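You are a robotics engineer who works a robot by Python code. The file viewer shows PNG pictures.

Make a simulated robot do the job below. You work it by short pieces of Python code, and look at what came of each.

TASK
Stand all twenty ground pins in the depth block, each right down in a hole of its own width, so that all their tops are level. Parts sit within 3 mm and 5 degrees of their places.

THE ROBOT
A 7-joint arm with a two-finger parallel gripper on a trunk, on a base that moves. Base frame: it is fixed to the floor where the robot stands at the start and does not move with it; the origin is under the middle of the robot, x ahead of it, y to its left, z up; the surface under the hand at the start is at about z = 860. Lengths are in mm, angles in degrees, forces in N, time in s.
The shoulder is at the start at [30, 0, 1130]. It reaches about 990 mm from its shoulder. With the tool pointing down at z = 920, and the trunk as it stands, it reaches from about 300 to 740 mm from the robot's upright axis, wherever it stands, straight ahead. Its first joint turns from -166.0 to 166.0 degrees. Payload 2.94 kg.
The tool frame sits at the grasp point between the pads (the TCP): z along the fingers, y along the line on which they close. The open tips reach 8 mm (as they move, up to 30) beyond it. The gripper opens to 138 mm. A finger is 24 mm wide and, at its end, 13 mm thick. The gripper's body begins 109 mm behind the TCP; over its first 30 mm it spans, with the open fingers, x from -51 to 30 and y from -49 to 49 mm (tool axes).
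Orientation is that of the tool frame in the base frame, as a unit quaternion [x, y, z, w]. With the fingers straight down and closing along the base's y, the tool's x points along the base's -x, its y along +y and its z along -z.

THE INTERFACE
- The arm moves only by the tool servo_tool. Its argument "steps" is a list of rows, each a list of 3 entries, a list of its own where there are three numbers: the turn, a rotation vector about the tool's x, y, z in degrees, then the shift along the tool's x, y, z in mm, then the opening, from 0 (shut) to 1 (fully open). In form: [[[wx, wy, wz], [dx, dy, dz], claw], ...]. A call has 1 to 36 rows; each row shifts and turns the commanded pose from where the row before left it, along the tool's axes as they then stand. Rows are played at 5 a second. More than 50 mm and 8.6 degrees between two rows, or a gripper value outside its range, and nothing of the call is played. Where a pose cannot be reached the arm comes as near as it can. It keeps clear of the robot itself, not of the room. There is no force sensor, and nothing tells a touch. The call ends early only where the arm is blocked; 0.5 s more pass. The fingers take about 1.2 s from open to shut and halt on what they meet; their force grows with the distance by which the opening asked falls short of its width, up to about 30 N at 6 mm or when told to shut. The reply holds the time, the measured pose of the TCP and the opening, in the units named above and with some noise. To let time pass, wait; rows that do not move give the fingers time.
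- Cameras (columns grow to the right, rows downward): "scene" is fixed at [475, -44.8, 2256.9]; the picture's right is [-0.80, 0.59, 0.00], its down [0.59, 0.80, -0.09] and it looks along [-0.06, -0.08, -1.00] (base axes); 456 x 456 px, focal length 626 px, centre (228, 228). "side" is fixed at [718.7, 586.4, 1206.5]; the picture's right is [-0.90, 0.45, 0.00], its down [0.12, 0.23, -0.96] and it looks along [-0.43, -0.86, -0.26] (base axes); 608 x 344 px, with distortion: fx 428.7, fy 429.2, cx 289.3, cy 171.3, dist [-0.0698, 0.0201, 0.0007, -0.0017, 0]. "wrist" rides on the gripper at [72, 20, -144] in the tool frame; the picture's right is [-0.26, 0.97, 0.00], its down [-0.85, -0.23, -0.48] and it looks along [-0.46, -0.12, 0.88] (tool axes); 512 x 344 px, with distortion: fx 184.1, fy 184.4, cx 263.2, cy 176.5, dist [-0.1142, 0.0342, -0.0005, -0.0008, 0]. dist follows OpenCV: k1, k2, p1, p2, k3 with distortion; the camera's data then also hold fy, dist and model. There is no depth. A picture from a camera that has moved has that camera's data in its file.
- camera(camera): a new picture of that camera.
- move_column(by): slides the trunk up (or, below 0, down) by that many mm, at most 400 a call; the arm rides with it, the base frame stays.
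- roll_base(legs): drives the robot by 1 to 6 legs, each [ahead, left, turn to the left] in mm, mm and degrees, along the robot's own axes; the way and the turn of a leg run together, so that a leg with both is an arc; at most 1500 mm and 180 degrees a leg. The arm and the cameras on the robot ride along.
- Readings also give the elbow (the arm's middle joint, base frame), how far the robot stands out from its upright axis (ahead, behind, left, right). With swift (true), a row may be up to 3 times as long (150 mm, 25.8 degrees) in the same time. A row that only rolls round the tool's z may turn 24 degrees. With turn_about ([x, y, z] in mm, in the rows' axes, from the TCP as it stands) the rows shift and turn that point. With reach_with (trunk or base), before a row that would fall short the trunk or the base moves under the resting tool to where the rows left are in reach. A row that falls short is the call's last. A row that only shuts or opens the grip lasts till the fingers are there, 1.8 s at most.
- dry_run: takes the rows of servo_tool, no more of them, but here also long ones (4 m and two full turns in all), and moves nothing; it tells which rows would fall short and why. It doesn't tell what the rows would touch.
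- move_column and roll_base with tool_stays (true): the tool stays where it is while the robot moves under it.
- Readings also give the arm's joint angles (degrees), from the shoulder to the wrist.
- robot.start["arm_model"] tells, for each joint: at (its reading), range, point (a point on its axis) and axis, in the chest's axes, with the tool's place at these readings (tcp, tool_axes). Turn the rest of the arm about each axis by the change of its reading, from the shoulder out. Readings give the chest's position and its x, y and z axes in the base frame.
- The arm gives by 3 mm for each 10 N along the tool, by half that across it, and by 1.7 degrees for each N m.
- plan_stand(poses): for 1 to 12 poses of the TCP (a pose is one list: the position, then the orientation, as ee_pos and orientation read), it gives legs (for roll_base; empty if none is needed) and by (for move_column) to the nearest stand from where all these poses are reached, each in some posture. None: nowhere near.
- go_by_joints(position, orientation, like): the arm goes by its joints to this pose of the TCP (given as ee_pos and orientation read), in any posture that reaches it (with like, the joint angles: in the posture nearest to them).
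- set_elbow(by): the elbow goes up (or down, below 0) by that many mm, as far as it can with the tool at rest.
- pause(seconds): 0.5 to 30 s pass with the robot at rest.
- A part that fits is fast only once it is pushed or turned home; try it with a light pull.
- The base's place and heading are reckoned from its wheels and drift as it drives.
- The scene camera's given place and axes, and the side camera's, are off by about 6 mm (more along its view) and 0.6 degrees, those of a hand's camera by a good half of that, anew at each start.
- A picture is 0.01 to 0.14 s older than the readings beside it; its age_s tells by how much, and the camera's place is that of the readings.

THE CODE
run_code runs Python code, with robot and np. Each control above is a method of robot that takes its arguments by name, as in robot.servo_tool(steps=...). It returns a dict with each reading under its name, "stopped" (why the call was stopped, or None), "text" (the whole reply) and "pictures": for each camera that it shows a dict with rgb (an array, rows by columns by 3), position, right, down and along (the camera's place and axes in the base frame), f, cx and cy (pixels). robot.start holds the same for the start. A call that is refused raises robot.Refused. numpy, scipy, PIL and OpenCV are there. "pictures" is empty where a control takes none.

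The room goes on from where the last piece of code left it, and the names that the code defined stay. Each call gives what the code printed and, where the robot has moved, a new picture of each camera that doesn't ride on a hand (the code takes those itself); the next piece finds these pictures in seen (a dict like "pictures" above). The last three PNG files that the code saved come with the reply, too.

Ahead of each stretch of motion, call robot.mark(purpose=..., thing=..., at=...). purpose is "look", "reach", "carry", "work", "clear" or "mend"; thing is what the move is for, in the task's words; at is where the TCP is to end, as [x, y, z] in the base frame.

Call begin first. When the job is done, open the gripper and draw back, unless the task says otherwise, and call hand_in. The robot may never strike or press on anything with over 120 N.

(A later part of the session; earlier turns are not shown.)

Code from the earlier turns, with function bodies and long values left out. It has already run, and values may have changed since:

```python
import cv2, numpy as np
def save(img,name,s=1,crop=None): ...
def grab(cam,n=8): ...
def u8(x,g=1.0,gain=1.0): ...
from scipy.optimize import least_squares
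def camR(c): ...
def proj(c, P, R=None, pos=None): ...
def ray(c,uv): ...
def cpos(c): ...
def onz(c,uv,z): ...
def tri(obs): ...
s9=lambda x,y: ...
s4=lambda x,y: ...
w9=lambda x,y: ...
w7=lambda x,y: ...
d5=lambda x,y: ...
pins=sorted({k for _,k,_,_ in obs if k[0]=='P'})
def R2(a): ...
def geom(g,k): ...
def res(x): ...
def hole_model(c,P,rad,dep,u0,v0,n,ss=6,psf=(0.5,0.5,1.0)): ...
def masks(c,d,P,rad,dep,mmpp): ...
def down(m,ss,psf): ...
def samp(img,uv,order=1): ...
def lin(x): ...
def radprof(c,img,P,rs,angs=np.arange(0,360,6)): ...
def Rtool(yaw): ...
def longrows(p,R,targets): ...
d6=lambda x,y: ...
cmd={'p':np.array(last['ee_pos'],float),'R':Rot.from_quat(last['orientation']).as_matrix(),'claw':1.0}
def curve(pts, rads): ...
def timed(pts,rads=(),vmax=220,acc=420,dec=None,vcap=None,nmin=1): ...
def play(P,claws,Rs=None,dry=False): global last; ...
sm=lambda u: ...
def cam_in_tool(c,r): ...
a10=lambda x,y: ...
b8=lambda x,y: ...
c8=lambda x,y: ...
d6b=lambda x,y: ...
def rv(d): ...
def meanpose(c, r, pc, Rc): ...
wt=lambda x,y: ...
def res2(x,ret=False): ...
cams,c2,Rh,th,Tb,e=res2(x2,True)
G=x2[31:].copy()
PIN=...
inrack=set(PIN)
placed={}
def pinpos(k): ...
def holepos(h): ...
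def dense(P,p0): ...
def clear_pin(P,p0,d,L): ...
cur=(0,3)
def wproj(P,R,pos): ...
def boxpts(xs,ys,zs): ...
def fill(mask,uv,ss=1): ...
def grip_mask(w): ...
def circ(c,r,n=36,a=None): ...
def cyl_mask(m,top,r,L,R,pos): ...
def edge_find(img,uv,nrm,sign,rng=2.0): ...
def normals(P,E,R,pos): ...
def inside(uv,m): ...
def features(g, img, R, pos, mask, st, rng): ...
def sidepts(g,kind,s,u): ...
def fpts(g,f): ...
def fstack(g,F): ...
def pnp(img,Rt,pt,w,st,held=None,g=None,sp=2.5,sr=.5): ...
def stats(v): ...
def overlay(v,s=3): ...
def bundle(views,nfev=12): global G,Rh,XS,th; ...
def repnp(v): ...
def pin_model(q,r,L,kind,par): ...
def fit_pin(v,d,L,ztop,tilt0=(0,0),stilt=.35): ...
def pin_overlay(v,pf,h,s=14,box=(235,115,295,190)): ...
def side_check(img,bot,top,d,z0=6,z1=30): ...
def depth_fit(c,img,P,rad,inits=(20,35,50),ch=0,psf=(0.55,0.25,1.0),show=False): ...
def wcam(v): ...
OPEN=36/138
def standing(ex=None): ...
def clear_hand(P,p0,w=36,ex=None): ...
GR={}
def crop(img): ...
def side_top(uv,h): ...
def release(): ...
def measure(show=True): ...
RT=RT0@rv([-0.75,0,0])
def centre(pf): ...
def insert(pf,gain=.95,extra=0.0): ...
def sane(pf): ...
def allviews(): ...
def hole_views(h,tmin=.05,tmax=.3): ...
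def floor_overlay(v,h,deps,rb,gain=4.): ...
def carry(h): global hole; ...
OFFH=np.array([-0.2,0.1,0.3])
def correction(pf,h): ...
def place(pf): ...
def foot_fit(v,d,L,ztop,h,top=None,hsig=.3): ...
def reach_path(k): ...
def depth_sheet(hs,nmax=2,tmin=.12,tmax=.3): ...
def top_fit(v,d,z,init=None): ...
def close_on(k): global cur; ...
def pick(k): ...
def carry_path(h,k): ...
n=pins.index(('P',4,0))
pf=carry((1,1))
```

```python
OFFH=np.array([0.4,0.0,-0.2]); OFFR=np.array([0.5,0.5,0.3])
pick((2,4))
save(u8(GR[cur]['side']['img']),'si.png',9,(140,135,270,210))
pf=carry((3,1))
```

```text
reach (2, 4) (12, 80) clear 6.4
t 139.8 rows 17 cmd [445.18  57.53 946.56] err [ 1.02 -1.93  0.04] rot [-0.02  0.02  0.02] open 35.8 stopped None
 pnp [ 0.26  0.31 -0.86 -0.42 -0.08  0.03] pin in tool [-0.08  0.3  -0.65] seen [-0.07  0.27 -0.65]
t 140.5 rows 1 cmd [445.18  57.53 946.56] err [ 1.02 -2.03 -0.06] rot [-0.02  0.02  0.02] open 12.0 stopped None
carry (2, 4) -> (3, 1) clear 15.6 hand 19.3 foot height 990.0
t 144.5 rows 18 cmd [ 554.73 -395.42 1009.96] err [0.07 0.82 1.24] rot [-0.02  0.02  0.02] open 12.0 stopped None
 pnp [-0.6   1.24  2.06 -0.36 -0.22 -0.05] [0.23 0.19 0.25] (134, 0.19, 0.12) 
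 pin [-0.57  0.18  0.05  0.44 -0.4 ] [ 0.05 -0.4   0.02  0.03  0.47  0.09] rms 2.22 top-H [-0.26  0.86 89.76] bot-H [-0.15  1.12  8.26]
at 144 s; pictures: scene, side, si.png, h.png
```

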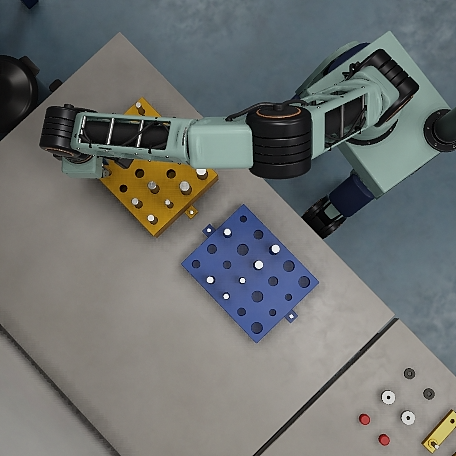

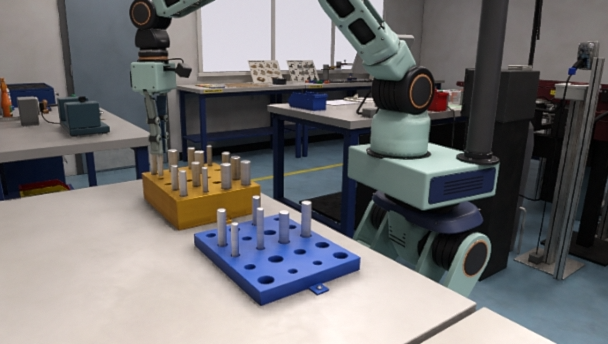

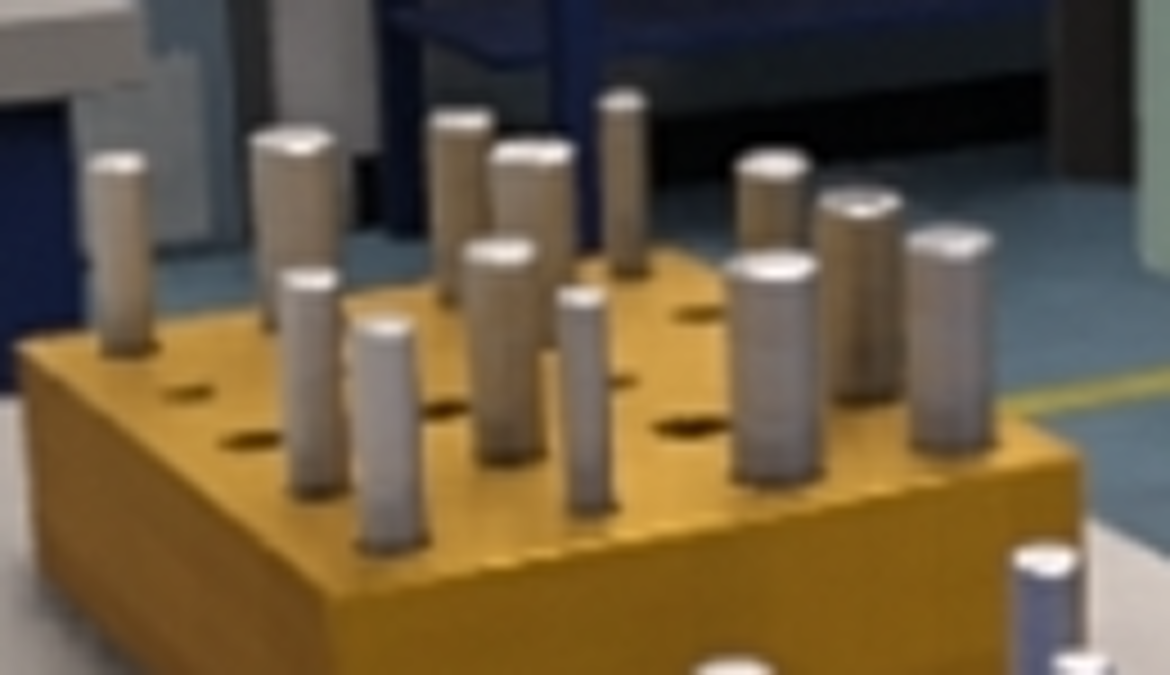

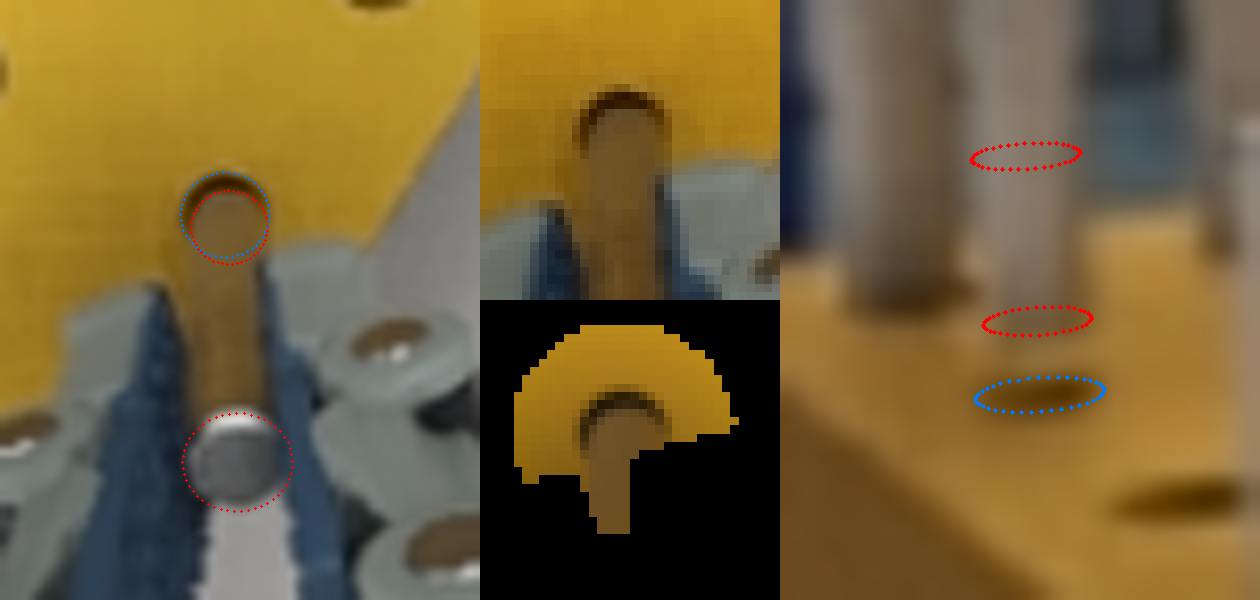

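```python
print(side_top(np.array([140+532/9,135+152/9]),(1,1)))
place(pf)
pick((3,2))
save(u8(GR[cur]['side']['img']),'si.png',9,(140,135,270,210))
pf=carry((2,1))
```

```text
(np.float64(973.8499999999783), array([-0.21, -0.01]))
 insert cor [ 0.22 -0.95] gap 8.3 drop 37.4
t 146.1 rows 7 cmd [ 554.7  -395.88  972.58] err [ 0.7  -2.82  0.62] rot [-0.02  0.02  0.02] open 12.0 stopped None
 seated pnp [ 0.02 -0.15  1.48 -0.07 -0.4   0.05] top z 974.0 top in tool [-0.1   0.17  0.05] was [-0.57  0.18]
t 146.9 rows 1 cmd [ 554.7  -395.88  972.58] err [ 0.8  -2.92  0.62] rot [-0.02  0.02  0.02] open 36.1 stopped None
 free: pnp [ 0.28 -0.29  1.14 -0.13 -0.26 -0.02] top offset [ 0.35 -0.62] top z if centred 975.9
reach (3, 2) (12, 72) clear 9.6
t 150.6 rows 16 cmd [505.37 -31.11 938.52] err [ 0.73 -1.49 -0.32] rot [-0.02  0.02  0.02] open 36.1 stopped None
 pnp [-0.34 -0.4   0.98 -0.21 -0.32 -0.02] pin in tool [-0.12  1.21  1.2 ] seen [-1.43  0.98  1.2 ]
t 151.3 rows 1 cmd [505.37 -31.11 938.52] err [ 0.73 -1.49 -0.62] rot [-0.02  0.02  0.02] open 11.9 stopped None
carry (3, 2) -> (2, 1) clear 15.6 hand 10.5 foot height 990.0
t 154.9 rows 16 cmd [ 506.19 -401.12 1003.81] err [1.11 0.42 1.09] rot [-0.02  0.02  0.02] open 11.9 stopped None
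 pnp [ 0.    0.76  1.32 -0.14 -0.22 -0.02] [0.22 0.18 0.15] (116, 0.18, 0.15) 
 pin [-1.54 -0.32  1.9   0.55  0.64] [-0.83  0.49 -0.12  0.12  0.48  0.08] rms 2.01 top-H [-0.01  0.06 81.02] bot-H [0.78 1.74 7.54]
at 155 s; pictures: scene, side, a.png, si.png, h.png
```

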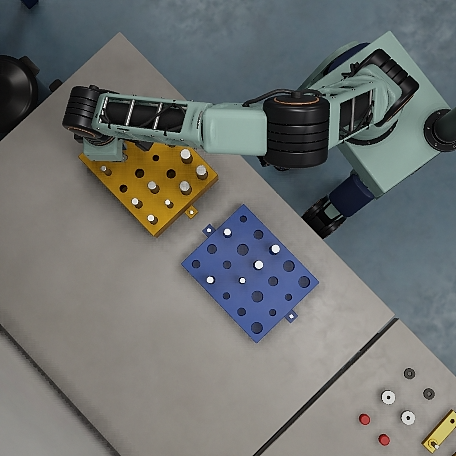

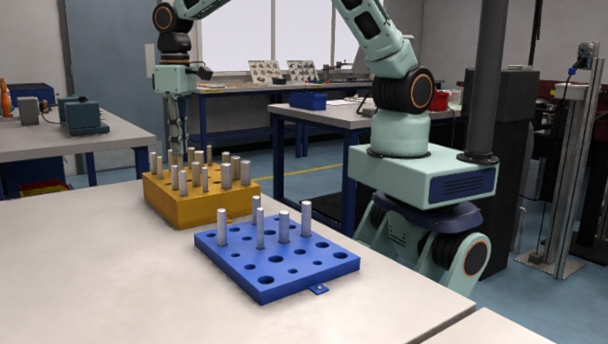

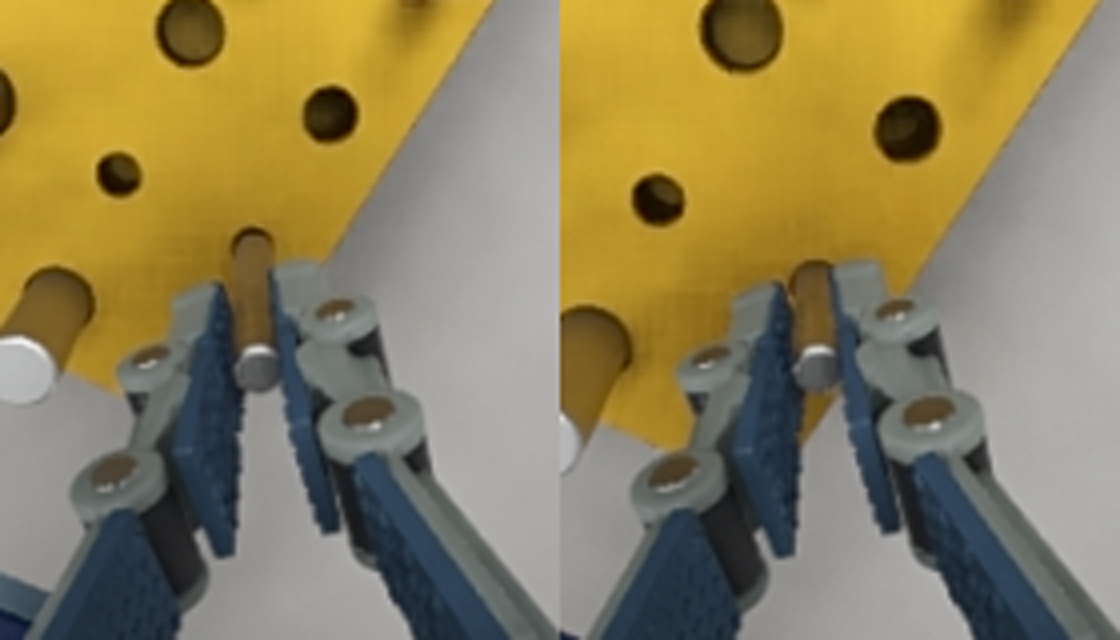

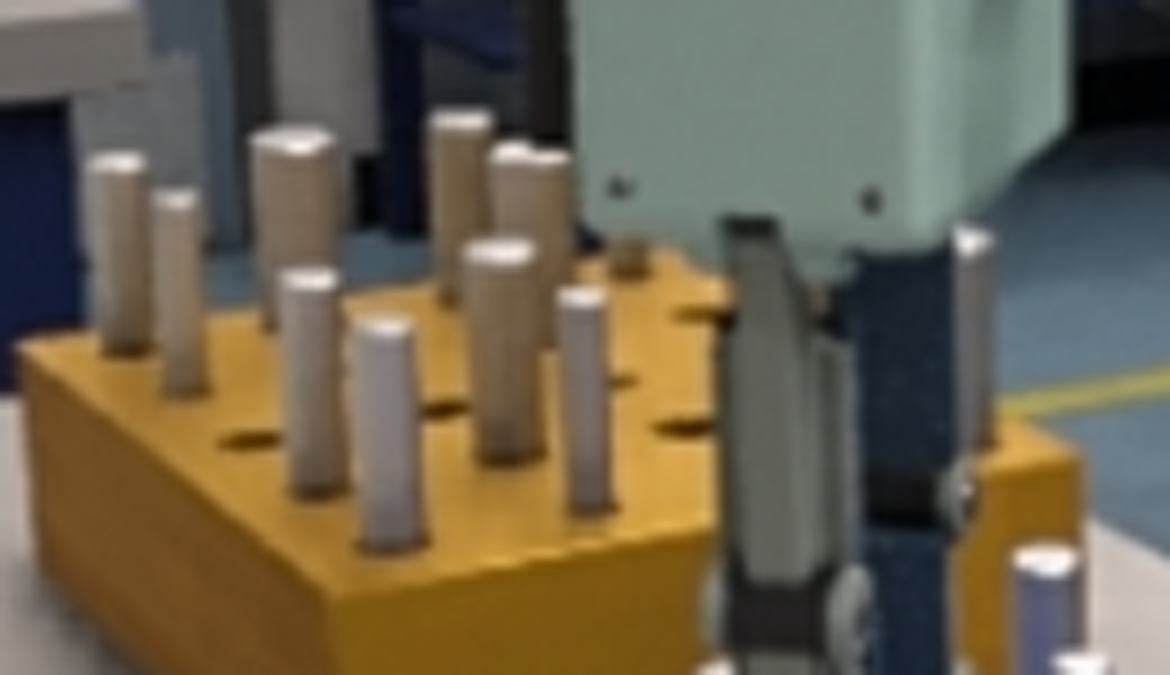

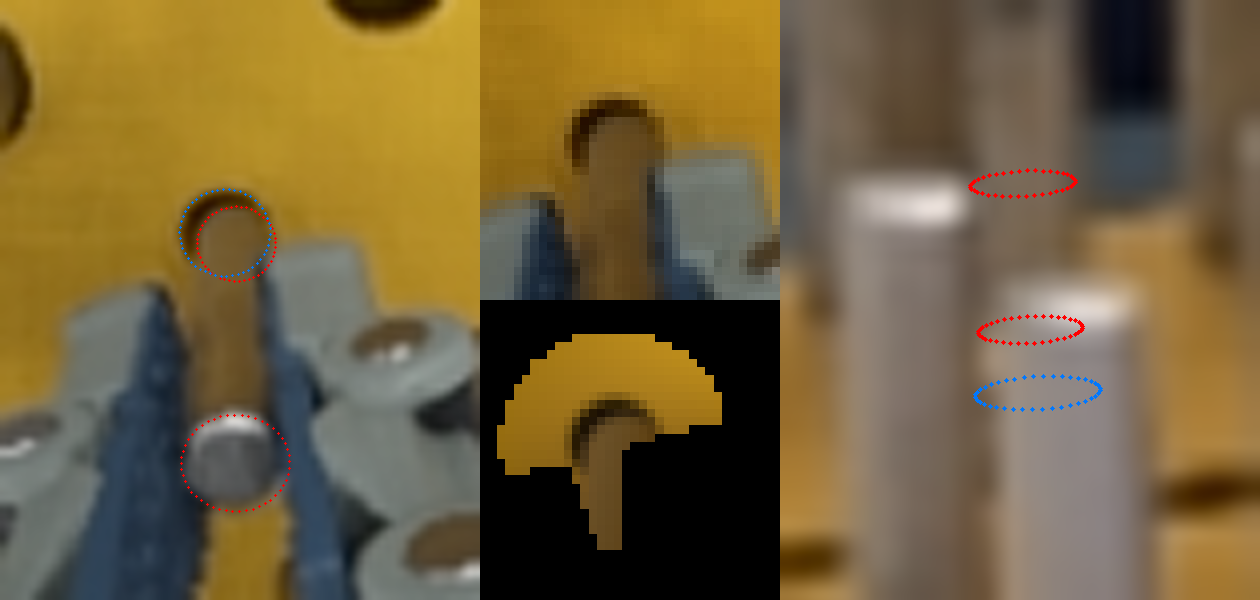

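```python
print(side_top(np.array([140+175/9,135+197/9]),(3,1)))
place(pf)
pick((1,0))
save(u8(GR[cur]['side']['img']),'si.png',9,(140,135,270,210))
pf=carry((0,1))
```

```text
(np.float64(973.9499999999782), array([-0.01,  0.  ]))
 insert cor [-0.53 -1.59] gap 7.5 drop 28.6
t 156.4 rows 6 cmd [ 505.66 -402.41  975.18] err [1.74 0.51 1.02] rot [-0.09  0.16  0.02] open 11.9 stopped None
 seated pnp [ 0.6   0.74  1.14 -0.25 -0.    0.01] top z 974.4 top in tool [-0.46 -0.02  1.9 ] was [-1.54 -0.32]
t 157.0 rows 1 cmd [ 505.66 -402.41  975.18] err [1.74 0.71 0.72] rot [-0.09  0.16  0.02] open 35.7 stopped None
 free: pnp [ 0.44  1.11  0.8  -0.29 -0.1   0.02] top offset [0.51 0.12] top z if centred 975.1
reach (1, 0) (15, 72) clear 5.7
t 160.0 rows 13 cmd [ 423.04 -139.12  938.5 ] err [ 1.76 -1.98 -1.3 ] rot [-0.09  0.16  0.02] open 35.7 stopped None
 pnp [ 0.72 -0.22  0.4  -0.25  0.21  0.02] pin in tool [0.61 0.44 0.6 ] seen [-1.24 -0.28  0.6 ]
t 160.8 rows 1 cmd [ 423.04 -139.12  938.5 ] err [ 1.76 -1.78 -1.6 ] rot [-0.09  0.16  0.02] open 15.1 stopped None
carry (1, 0) -> (0, 1) clear 14.5 hand 15.1 foot height 999.0
t 164.0 rows 14 cmd [ 411.2  -414.08 1003.22] err [ 0.7  -1.72 -1.52] rot [-0.09  0.16  0.02] open 15.1 stopped None
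 pnp [ 0.74 -0.96 -1.29 -0.02  0.1   0.16] [0.18 0.1  0.28] (94, 0.1, 0.17) 
 pin [-1.31  0.17  1.3   0.56 -0.36] [-0.59 -0.3   0.43  0.03  0.43  0.09] rms 3.56 top-H [ 0.4  -1.13 78.41] bot-H [-0.01 -0.34  4.91]
at 164 s; pictures: scene, side, a.png, si.png, h.png
```

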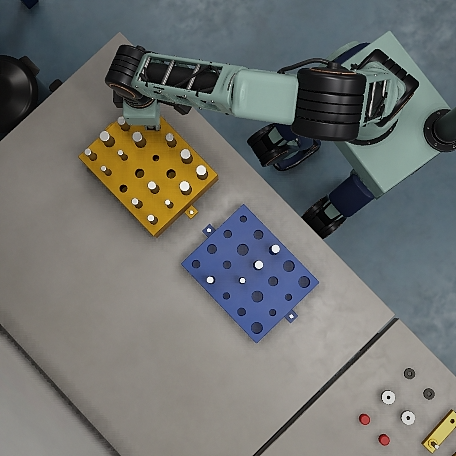

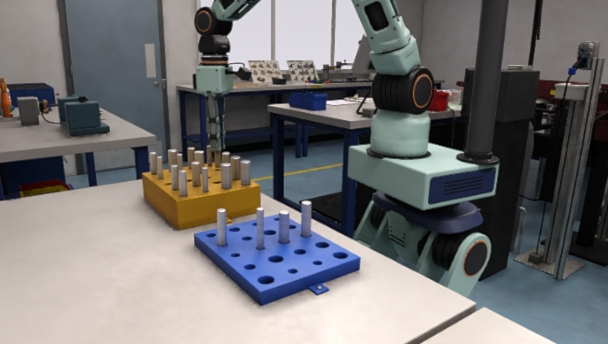

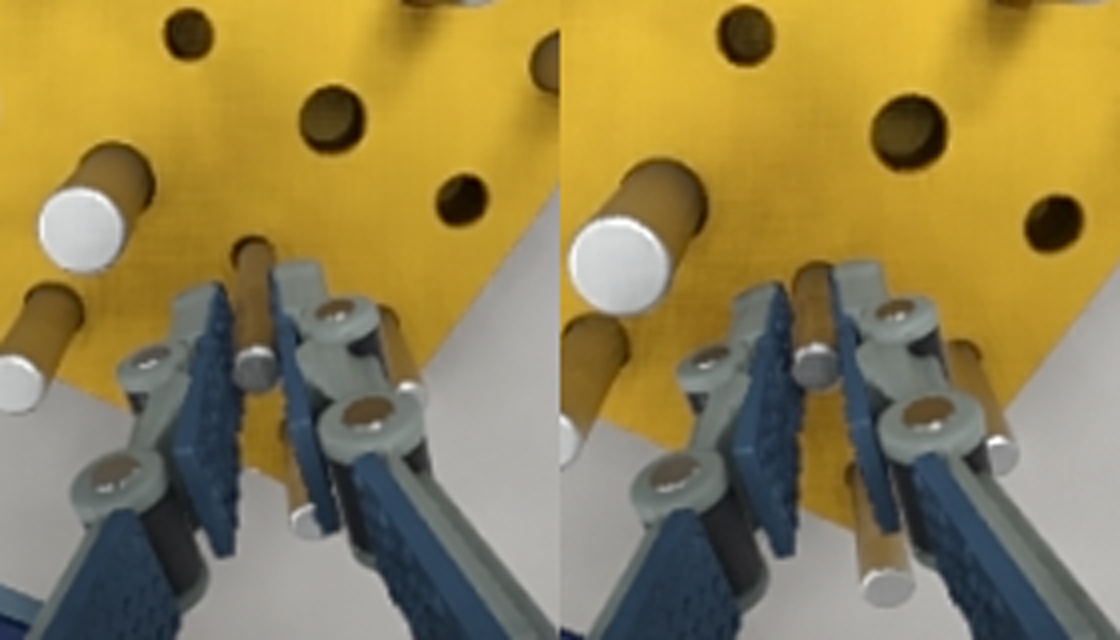

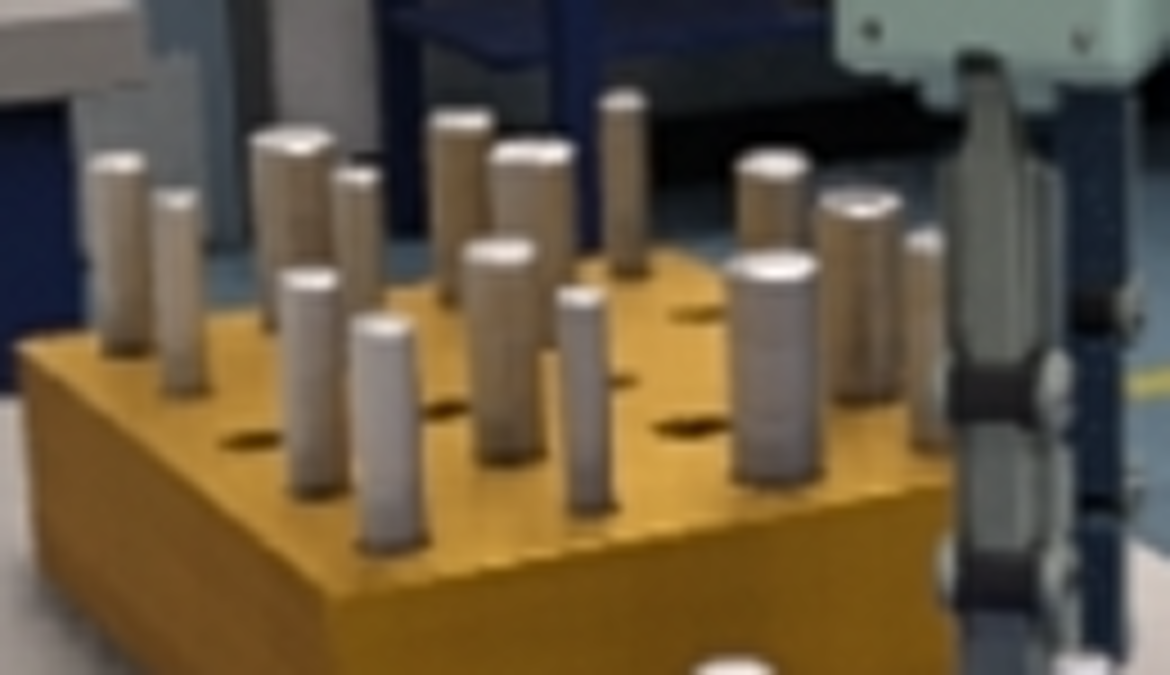

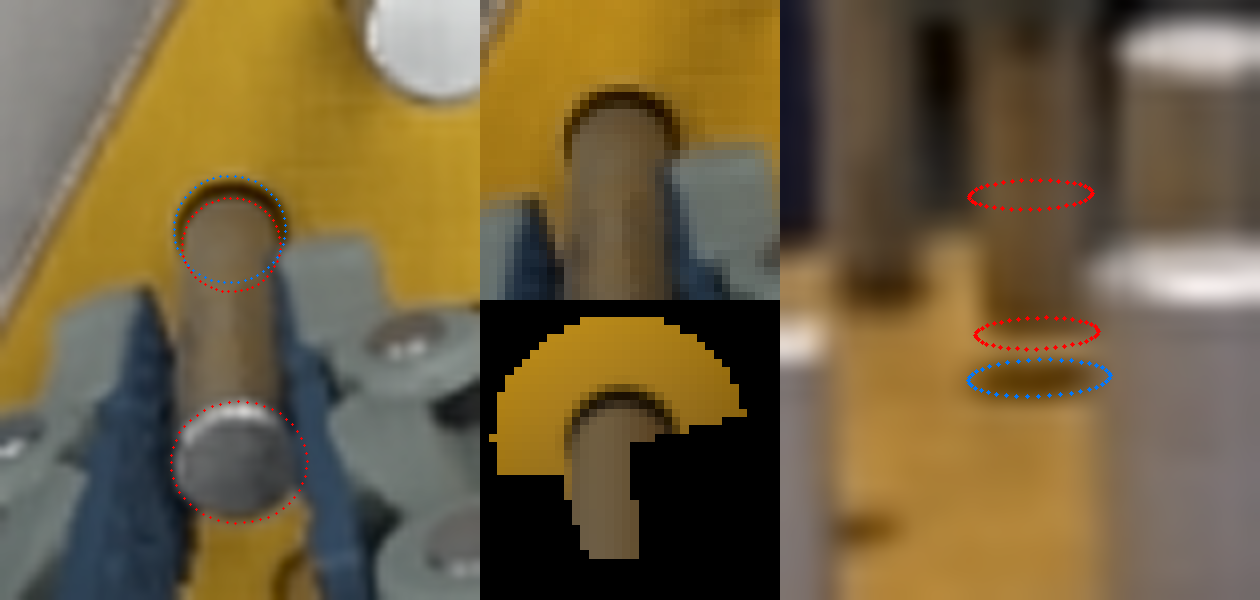

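```python
print(side_top(np.array([140+357/9,135+175/9]),(2,1)))
place(pf)
pick((3,1))
save(u8(GR[cur]['side']['img']),'si.png',9,(140,135,270,210))
pf=carry((3,2))
```

```text
(np.float64(973.5999999999785), array([-0.01,  0.  ]))
 insert cor [0.33 0.01] gap 4.9 drop 26.0
t 165.4 rows 5 cmd [ 411.83 -414.45  977.19] err [ 0.77 -2.15 -0.49] rot [-0.02  0.02  0.02] open 15.1 stopped None
 seated pnp [ 0.3  -0.13  1.42 -0.98 -0.03 -0.03] top z 977.3 top in tool [-1.32  0.02  1.3 ] was [-1.31  0.17]
t 166.2 rows 1 cmd [ 411.83 -414.45  977.19] err [ 0.77 -2.15 -0.39] rot [-0.02  0.02  0.02] open 35.6 stopped None
 free: pnp [ 0.42 -0.42  1.13 -0.79  0.04 -0.03] top offset [ 0.88 -0.17] top z if centred 976.0
reach (3, 1) (15, 80) clear 7.0
t 169.6 rows 15 cmd [511.85 -78.78 946.51] err [ 0.75 -1.62 -1.71] rot [-0.02  0.02  0.02] open 35.6 stopped None
 pnp [-1.36 -0.75  0.72 -0.16 -0.34 -0.02] pin in tool [-0.72  2.1   0.96] seen [-1.29  2.03  0.96]
t 170.7 rows 1 cmd [511.85 -78.78 946.51] err [ 1.25 -2.02 -1.61] rot [-0.02  0.02  0.02] open 15.3 stopped None
carry (3, 1) -> (3, 2) clear 15.3 hand 18.2 foot height 999.0
t 173.9 rows 14 cmd [ 547.42 -347.2  1011.57] err [ 2.58 -0.5  -0.37] rot [-0.09  0.16  0.02] open 15.3 stopped None
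 pnp [ 0.2   0.16 -0.21 -0.17 -0.26 -0.05] [0.24 0.19 0.22] (72, 0.2, 0.11) 
 pin [-0.96 -0.34  1.66  0.36  0.93] [-0.44  0.97 -0.13  0.02  0.45  0.09] rms 2.92 top-H [-0.18 -0.18 87.49] bot-H [1.21 1.79 6.02]
at 174 s; pictures: scene, side, a.png, si.png, h.png
```

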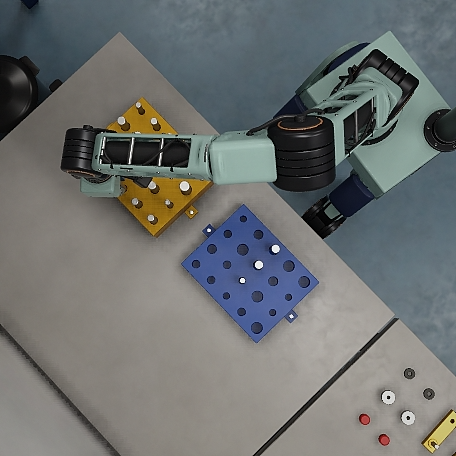

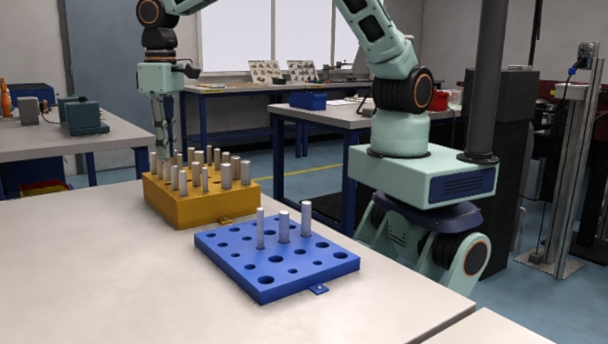

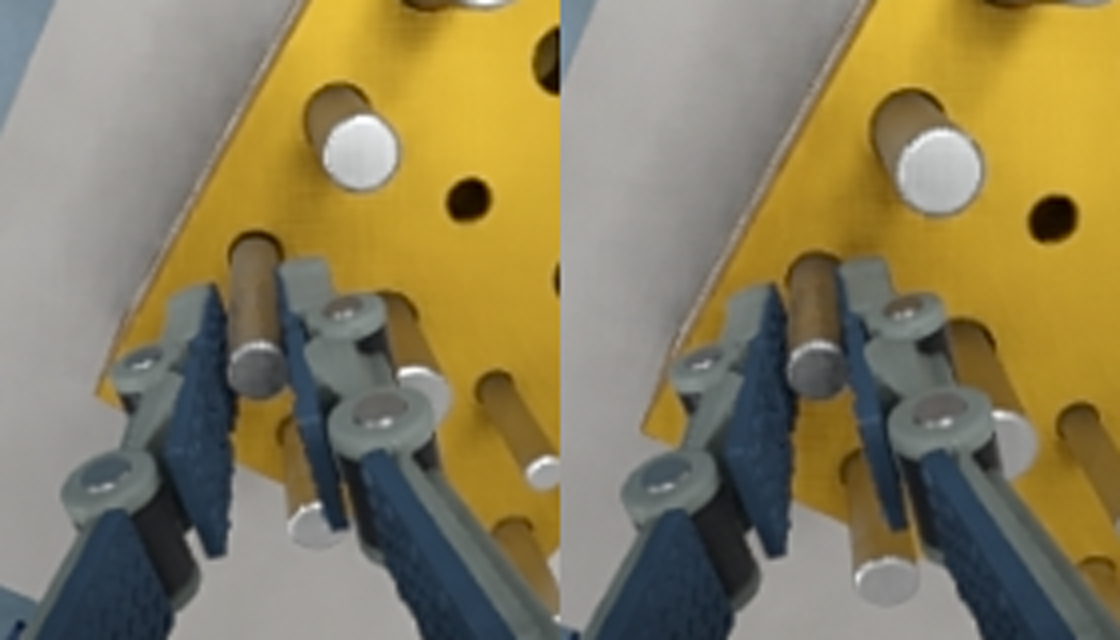

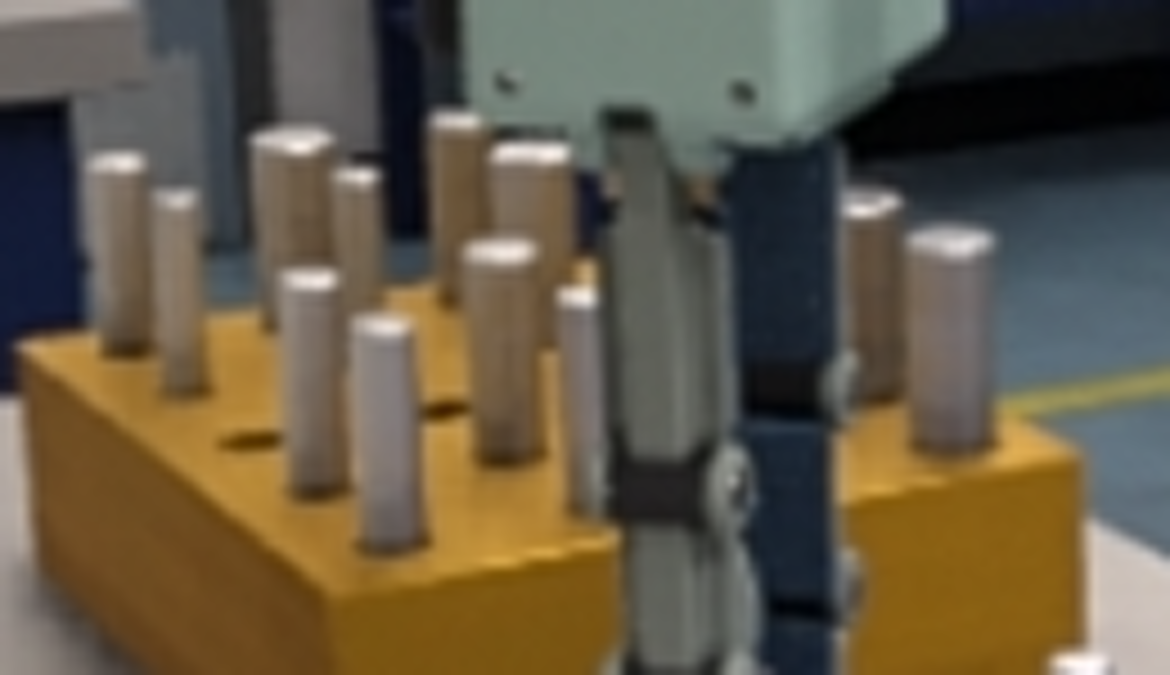

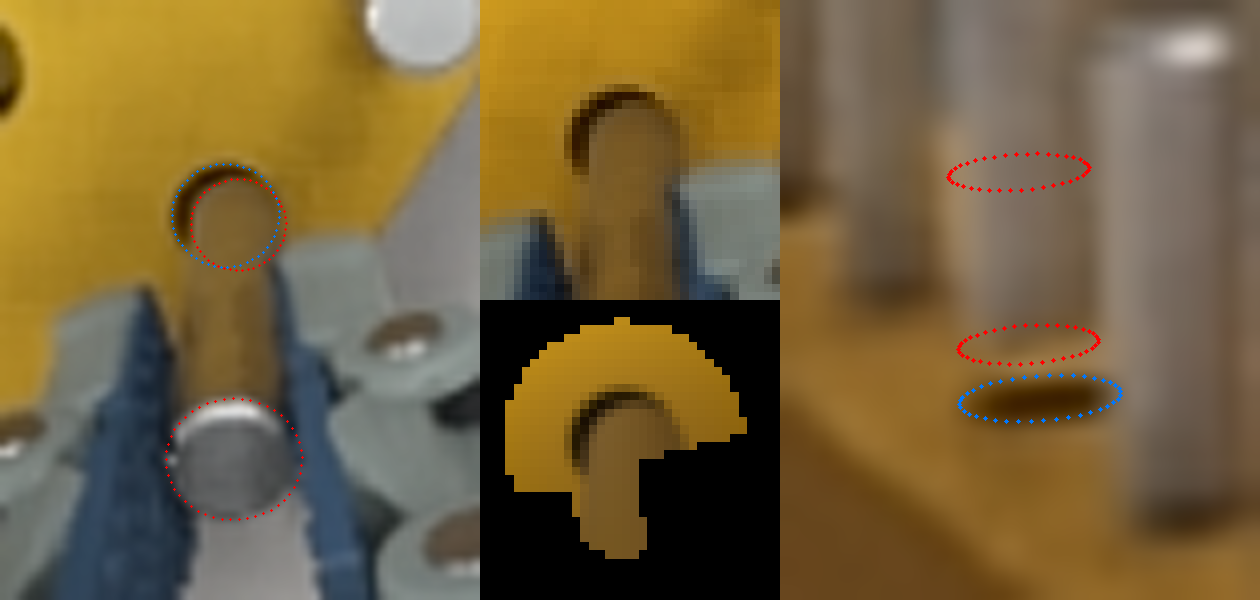

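```python
place(pf)
OFFR=np.array([0.0,0.1,0.5])
pick((1,2))
save(u8(GR[cur]['side']['img']),'si.png',9,(140,135,270,210))
pf=carry((2,2))
```

```text
insert cor [-0.87 -1.74] gap 6.0 drop 35.1
t 175.5 rows 6 cmd [ 546.62 -348.88  976.47] err [ 2.38 -1.22  1.13] rot [ 0.09 -0.02  0.02] open 15.3 stopped None
 seated pnp [ 0.28 -0.03  1.58 -0.23 -0.61  0.02] top z 976.4 top in tool [-0.73 -0.4   1.66] was [-0.96 -0.34]
t 176.0 rows 1 cmd [ 546.62 -348.88  976.47] err [ 2.58 -1.92  0.13] rot [ 0.09 -0.02  0.02] open 35.8 stopped None
 free: pnp [-0.31 -1.52 -0.21 -0.12 -0.32 -0.05] top offset [-0.33 -0.16] top z if centred 974.4
reach (1, 2) (18, 72) clear 8.5
t 179.4 rows 15 cmd [410.74 -43.48 938.35] err [ 0.76 -0.42 -0.15] rot [-0.02  0.02  0.02] open 35.8 stopped None
 pnp [ 0.56  0.53  2.11 -0.16  0.16 -0.02] pin in tool [ 0.19 -0.7   2.11] seen [-1.69 -0.5   2.11]
t 180.4 rows 1 cmd [410.74 -43.48 938.35] err [ 0.56 -0.52 -0.05] rot [ 0.09 -0.02  0.02] open 18.0 stopped None
carry (1, 2) -> (2, 2) clear 14.9 hand 8.8 foot height 1002.0
t 183.9 rows 15 cmd [ 499.57 -353.41 1004.72] err [ 0.03 -2.09  0.18] rot [ 0.09 -0.02  0.02] open 18.0 stopped None
 pnp [-0.36 -1.67  0.21  0.04  0.05  0.08] [0.24 0.13 0.18] (45, 0.2, 0.11) 
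 pin [-2.2  -0.19  2.81  1.21 -0.57] [-0.65 -0.93 -0.16  0.27  0.43  0.12] rms 3.29 top-H [ 0.08 -2.65 79.9 ] bot-H [-1.09 -1.48  6.4 ]
at 184 s; pictures: scene, side, a.png, si.png, h.png
```

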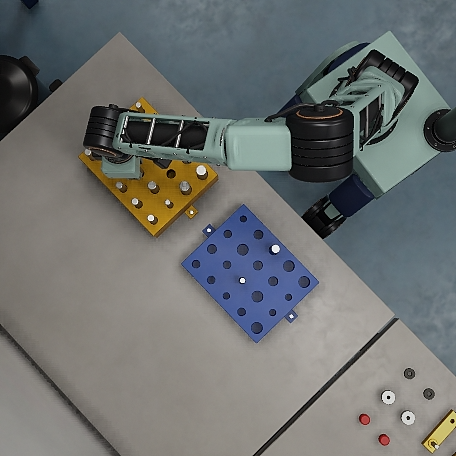

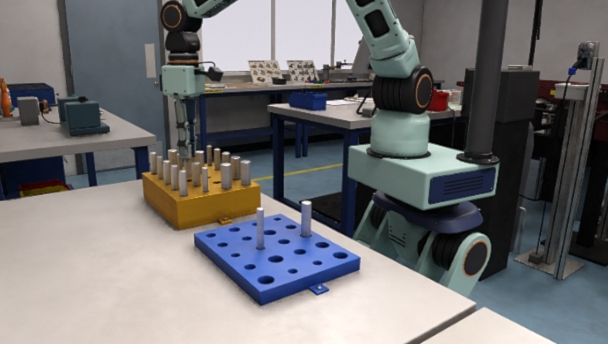

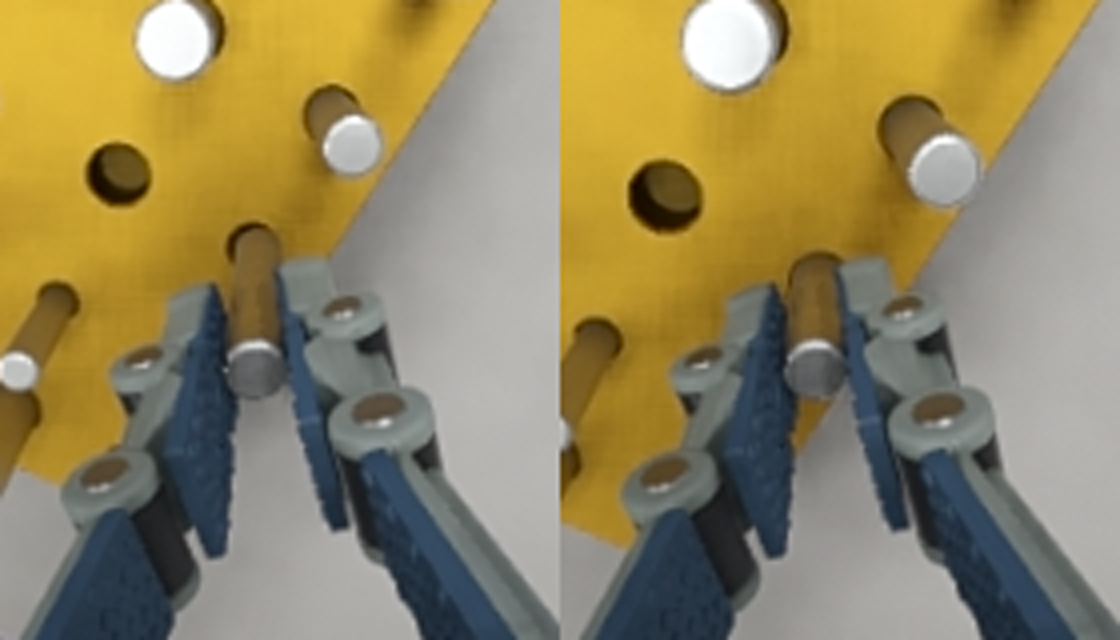

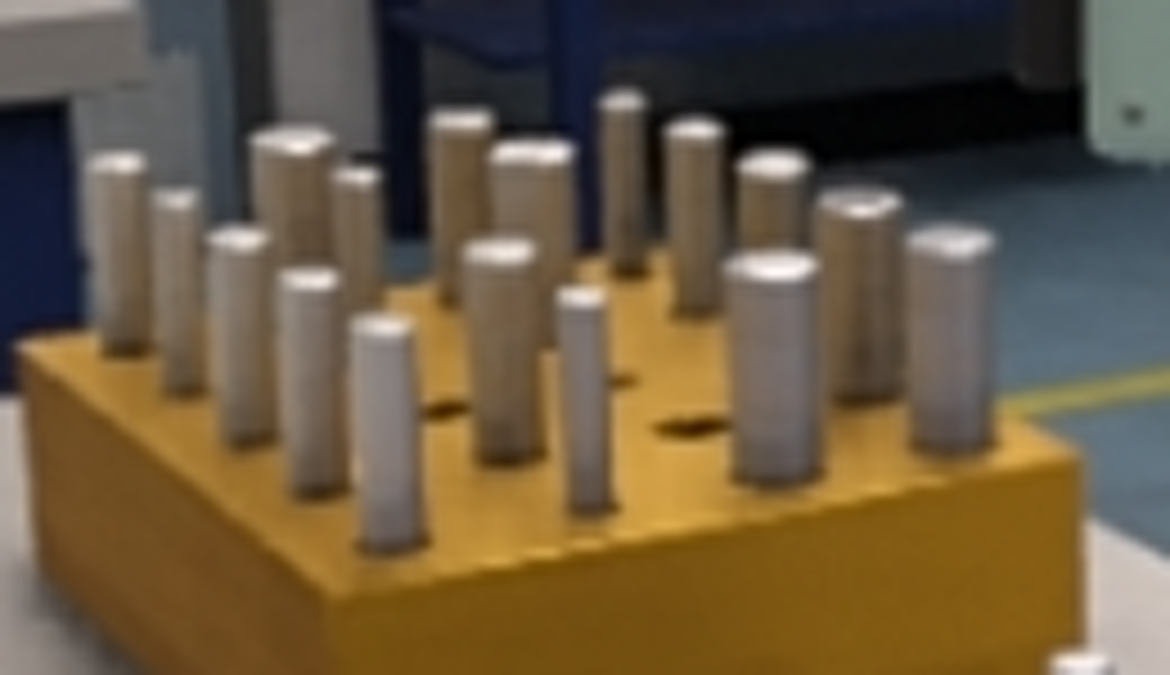

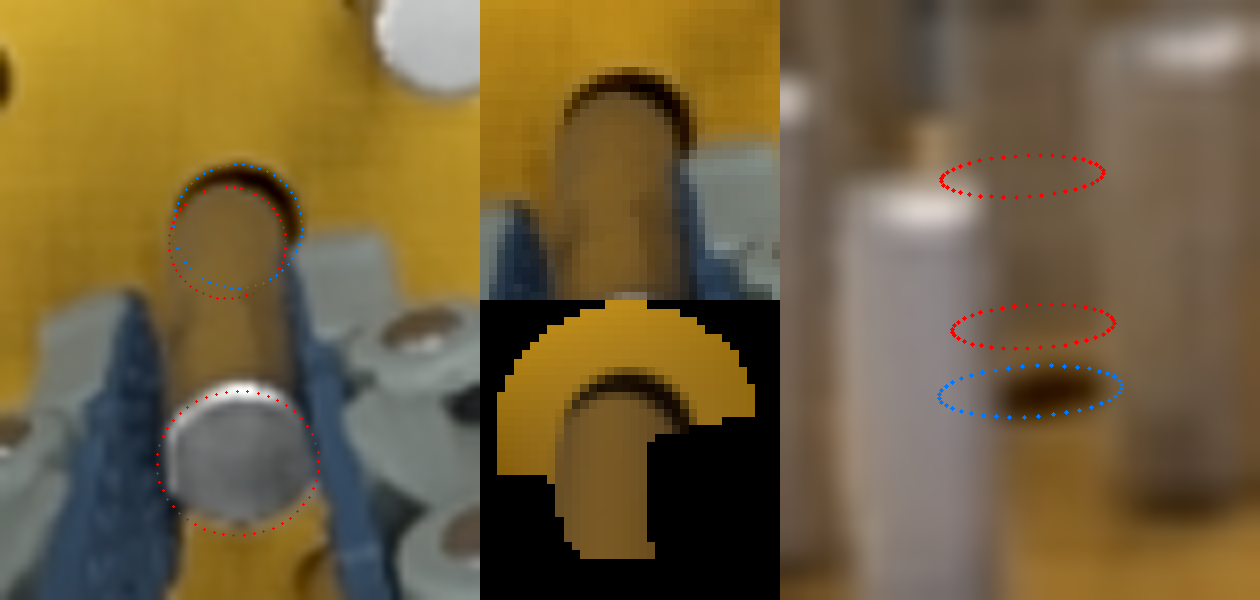

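```python
for h,uv in[((0,1),(694,127)),((3,2),(239,237))]: print(h,side_top(np.array([140+uv[0]/9,135+uv[1]/9]),h))
place(pf)
pick((2,2))
save(u8(GR[cur]['side']['img']),'si.png',9,(140,135,270,210))
pf=carry((1,2))
```

```text
(0, 1) (np.float64(974.9499999999773), array([ 0.12, -0.  ]))
(3, 2) (np.float64(973.6999999999784), array([-0.07,  0.01]))
 insert cor [1.12 0.96] gap 6.4 drop 27.5
t 185.4 rows 6 cmd [ 500.54 -353.12  977.21] err [ 0.06 -1.68  1.19] rot [-0.09 -0.2   0.02] open 18.0 stopped None
 seated pnp [-0.2  -1.11  0.35  0.01 -0.05  0.01] top z 974.7 top in tool [-1.78  0.56  2.81] was [-2.2  -0.19]
t 186.2 rows 1 cmd [ 500.54 -353.12  977.21] err [-0.24 -0.78  0.09] rot [-0.09 -0.2   0.02] open 36.1 stopped None
 free: pnp [-1.07 -0.42  0.47 -0.03 -0.12  0.06] top offset [ 0.41 -0.17] top z if centred 975.4
reach (2, 2) (12, 88) clear 7.3
t 189.4 rows 14 cmd [458.38 -37.1  954.31] err [-0.68 -2.    0.99] rot [-0.16 -0.06 -0.09] open 36.1 stopped None
 pnp [ 0.07 -0.2   1.92 -0.23 -0.16 -0.01] pin in tool [0.25 0.18 1.92] seen [-1.06  0.39  1.92]
t 190.2 rows 1 cmd [458.38 -37.1  954.31] err [-0.78 -2.1   0.79] rot [-0.13 -0.31 -0.09] open 11.9 stopped None
carry (2, 2) -> (1, 2) clear 15.6 hand 22.4 foot height 990.0
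t 193.7 rows 15 cmd [ 452.47 -360.19 1020.54] err [-1.17 -0.81 -0.24] rot [-0.2  -0.17  0.02] open 11.9 stopped None
 pnp [-1.54 -0.86 -0.67  0.05 -0.13 -0.05] [0.28 0.17 0.3 ] (27, 0.22, 0.1) 
 pin [-1.3   0.03  2.62  0.95 -0.49] [ 0.18 -0.74 -0.1   0.28  0.44  0.1 ] rms 2.61 top-H [-1.27 -1.49 95.04] bot-H [-2.01 -0.2   5.53]
at 194 s; pictures: scene, side, a.png, si.png, h.png
```

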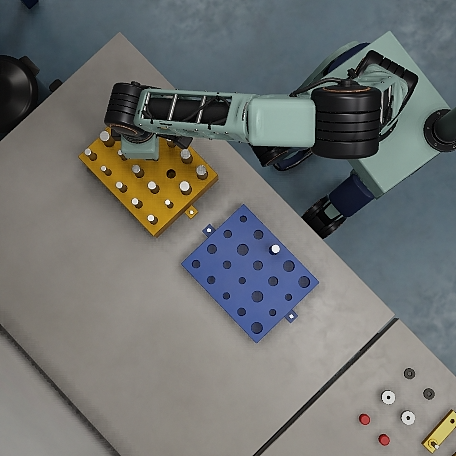

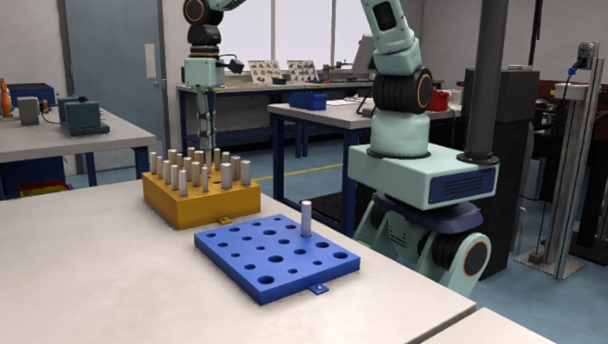

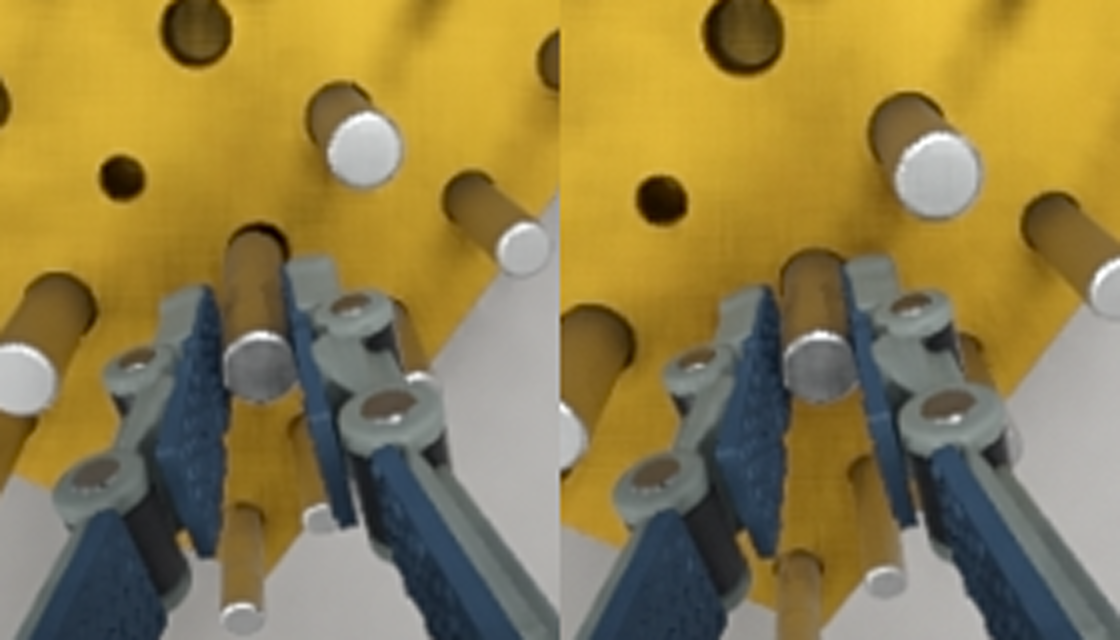

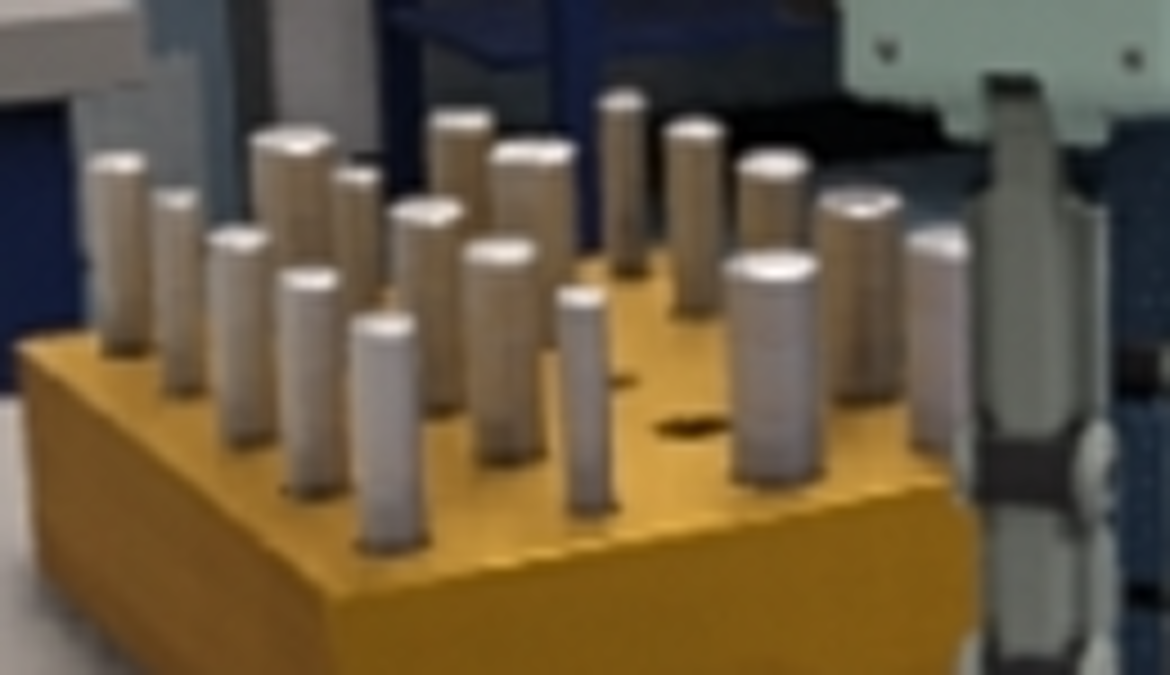

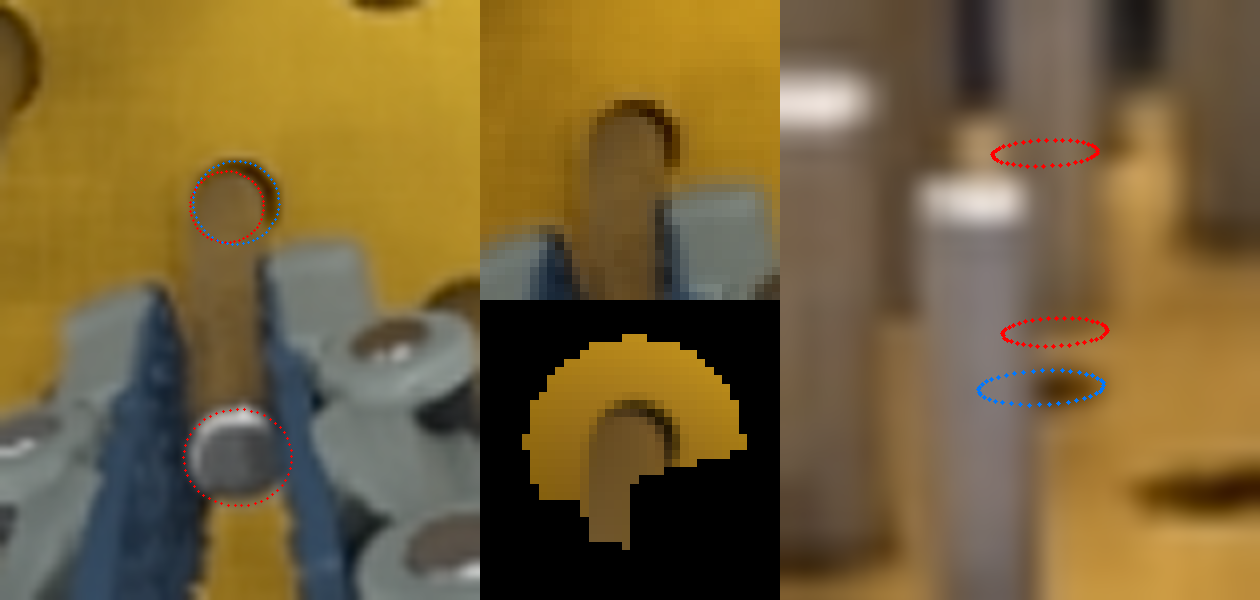

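```python
print(side_top(np.array([140+427/9,135+209/9]),(2,2)))
place(pf)
OFFH=np.array([-0.3,-0.4,-0.2])
pick((0,2))
save(u8(GR[cur]['side']['img']),'si.png',9,(140,135,270,210))
pf=carry((1,3))
```

```text
(np.float64(974.3999999999778), array([-0.12,  0.  ]))
 insert cor [ 1.76 -0.07] gap 5.5 drop 42.6
t 195.3 rows 7 cmd [ 453.61 -360.61  977.89] err [ 0.19 -1.19  1.91] rot [-0.35 -0.24  0.06] open 11.9 stopped None
 seated pnp [-0.36 -0.06  1.19 -0.16  0.13 -0.05] top z 976.5 top in tool [-0.98  0.14  2.62] was [-1.3   0.03]
t 195.9 rows 1 cmd [ 453.61 -360.61  977.89] err [0.09 1.31 2.01] rot [-0.09  0.16  0.02] open 36.1 stopped None
 free: pnp [-1.02  1.58  0.97  0.04  0.18 -0.08] top offset [ 0.07 -0.07] top z if centred 974.8
reach (0, 2) (18, 80) clear 6.1
t 199.2 rows 14 cmd [363.24 -49.8  946.35] err [ 2.76 -1.   -1.15] rot [-0.13  0.05  0.02] open 36.1 stopped None
 pnp [ 1.77  0.62  1.1  -0.35 -0.04 -0.07] pin in tool [ 1.11 -1.49  1.08] seen [-0.32 -1.33  1.08]
t 199.9 rows 1 cmd [363.24 -49.8  946.35] err [ 2.36 -1.   -1.25] rot [-0.13  0.05  0.02] open 17.9 stopped None
carry (0, 2) -> (1, 3) clear 15.3 hand 15.1 foot height 1005.0
t 203.1 rows 14 cmd [ 447.27 -312.63 1011.7 ] err [ 0.03 -0.67  2.3 ] rot [-0.13  0.05  0.02] open 17.9 stopped None
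 pnp [-1.27  0.01  1.68 -0.06 -0.04 -0.1 ] [0.21 0.12 0.24] None 
 pin [-0.64 -0.12  1.78  0.78 -0.51] [ 0.47 -0.84 -0.04  0.18  0.42  0.12] rms 3.39 top-H [-0.46 -0.25 89.38] bot-H [-1.08  0.6   7.87]
at 203 s; pictures: scene, side, a.png, si.png, h.png
```

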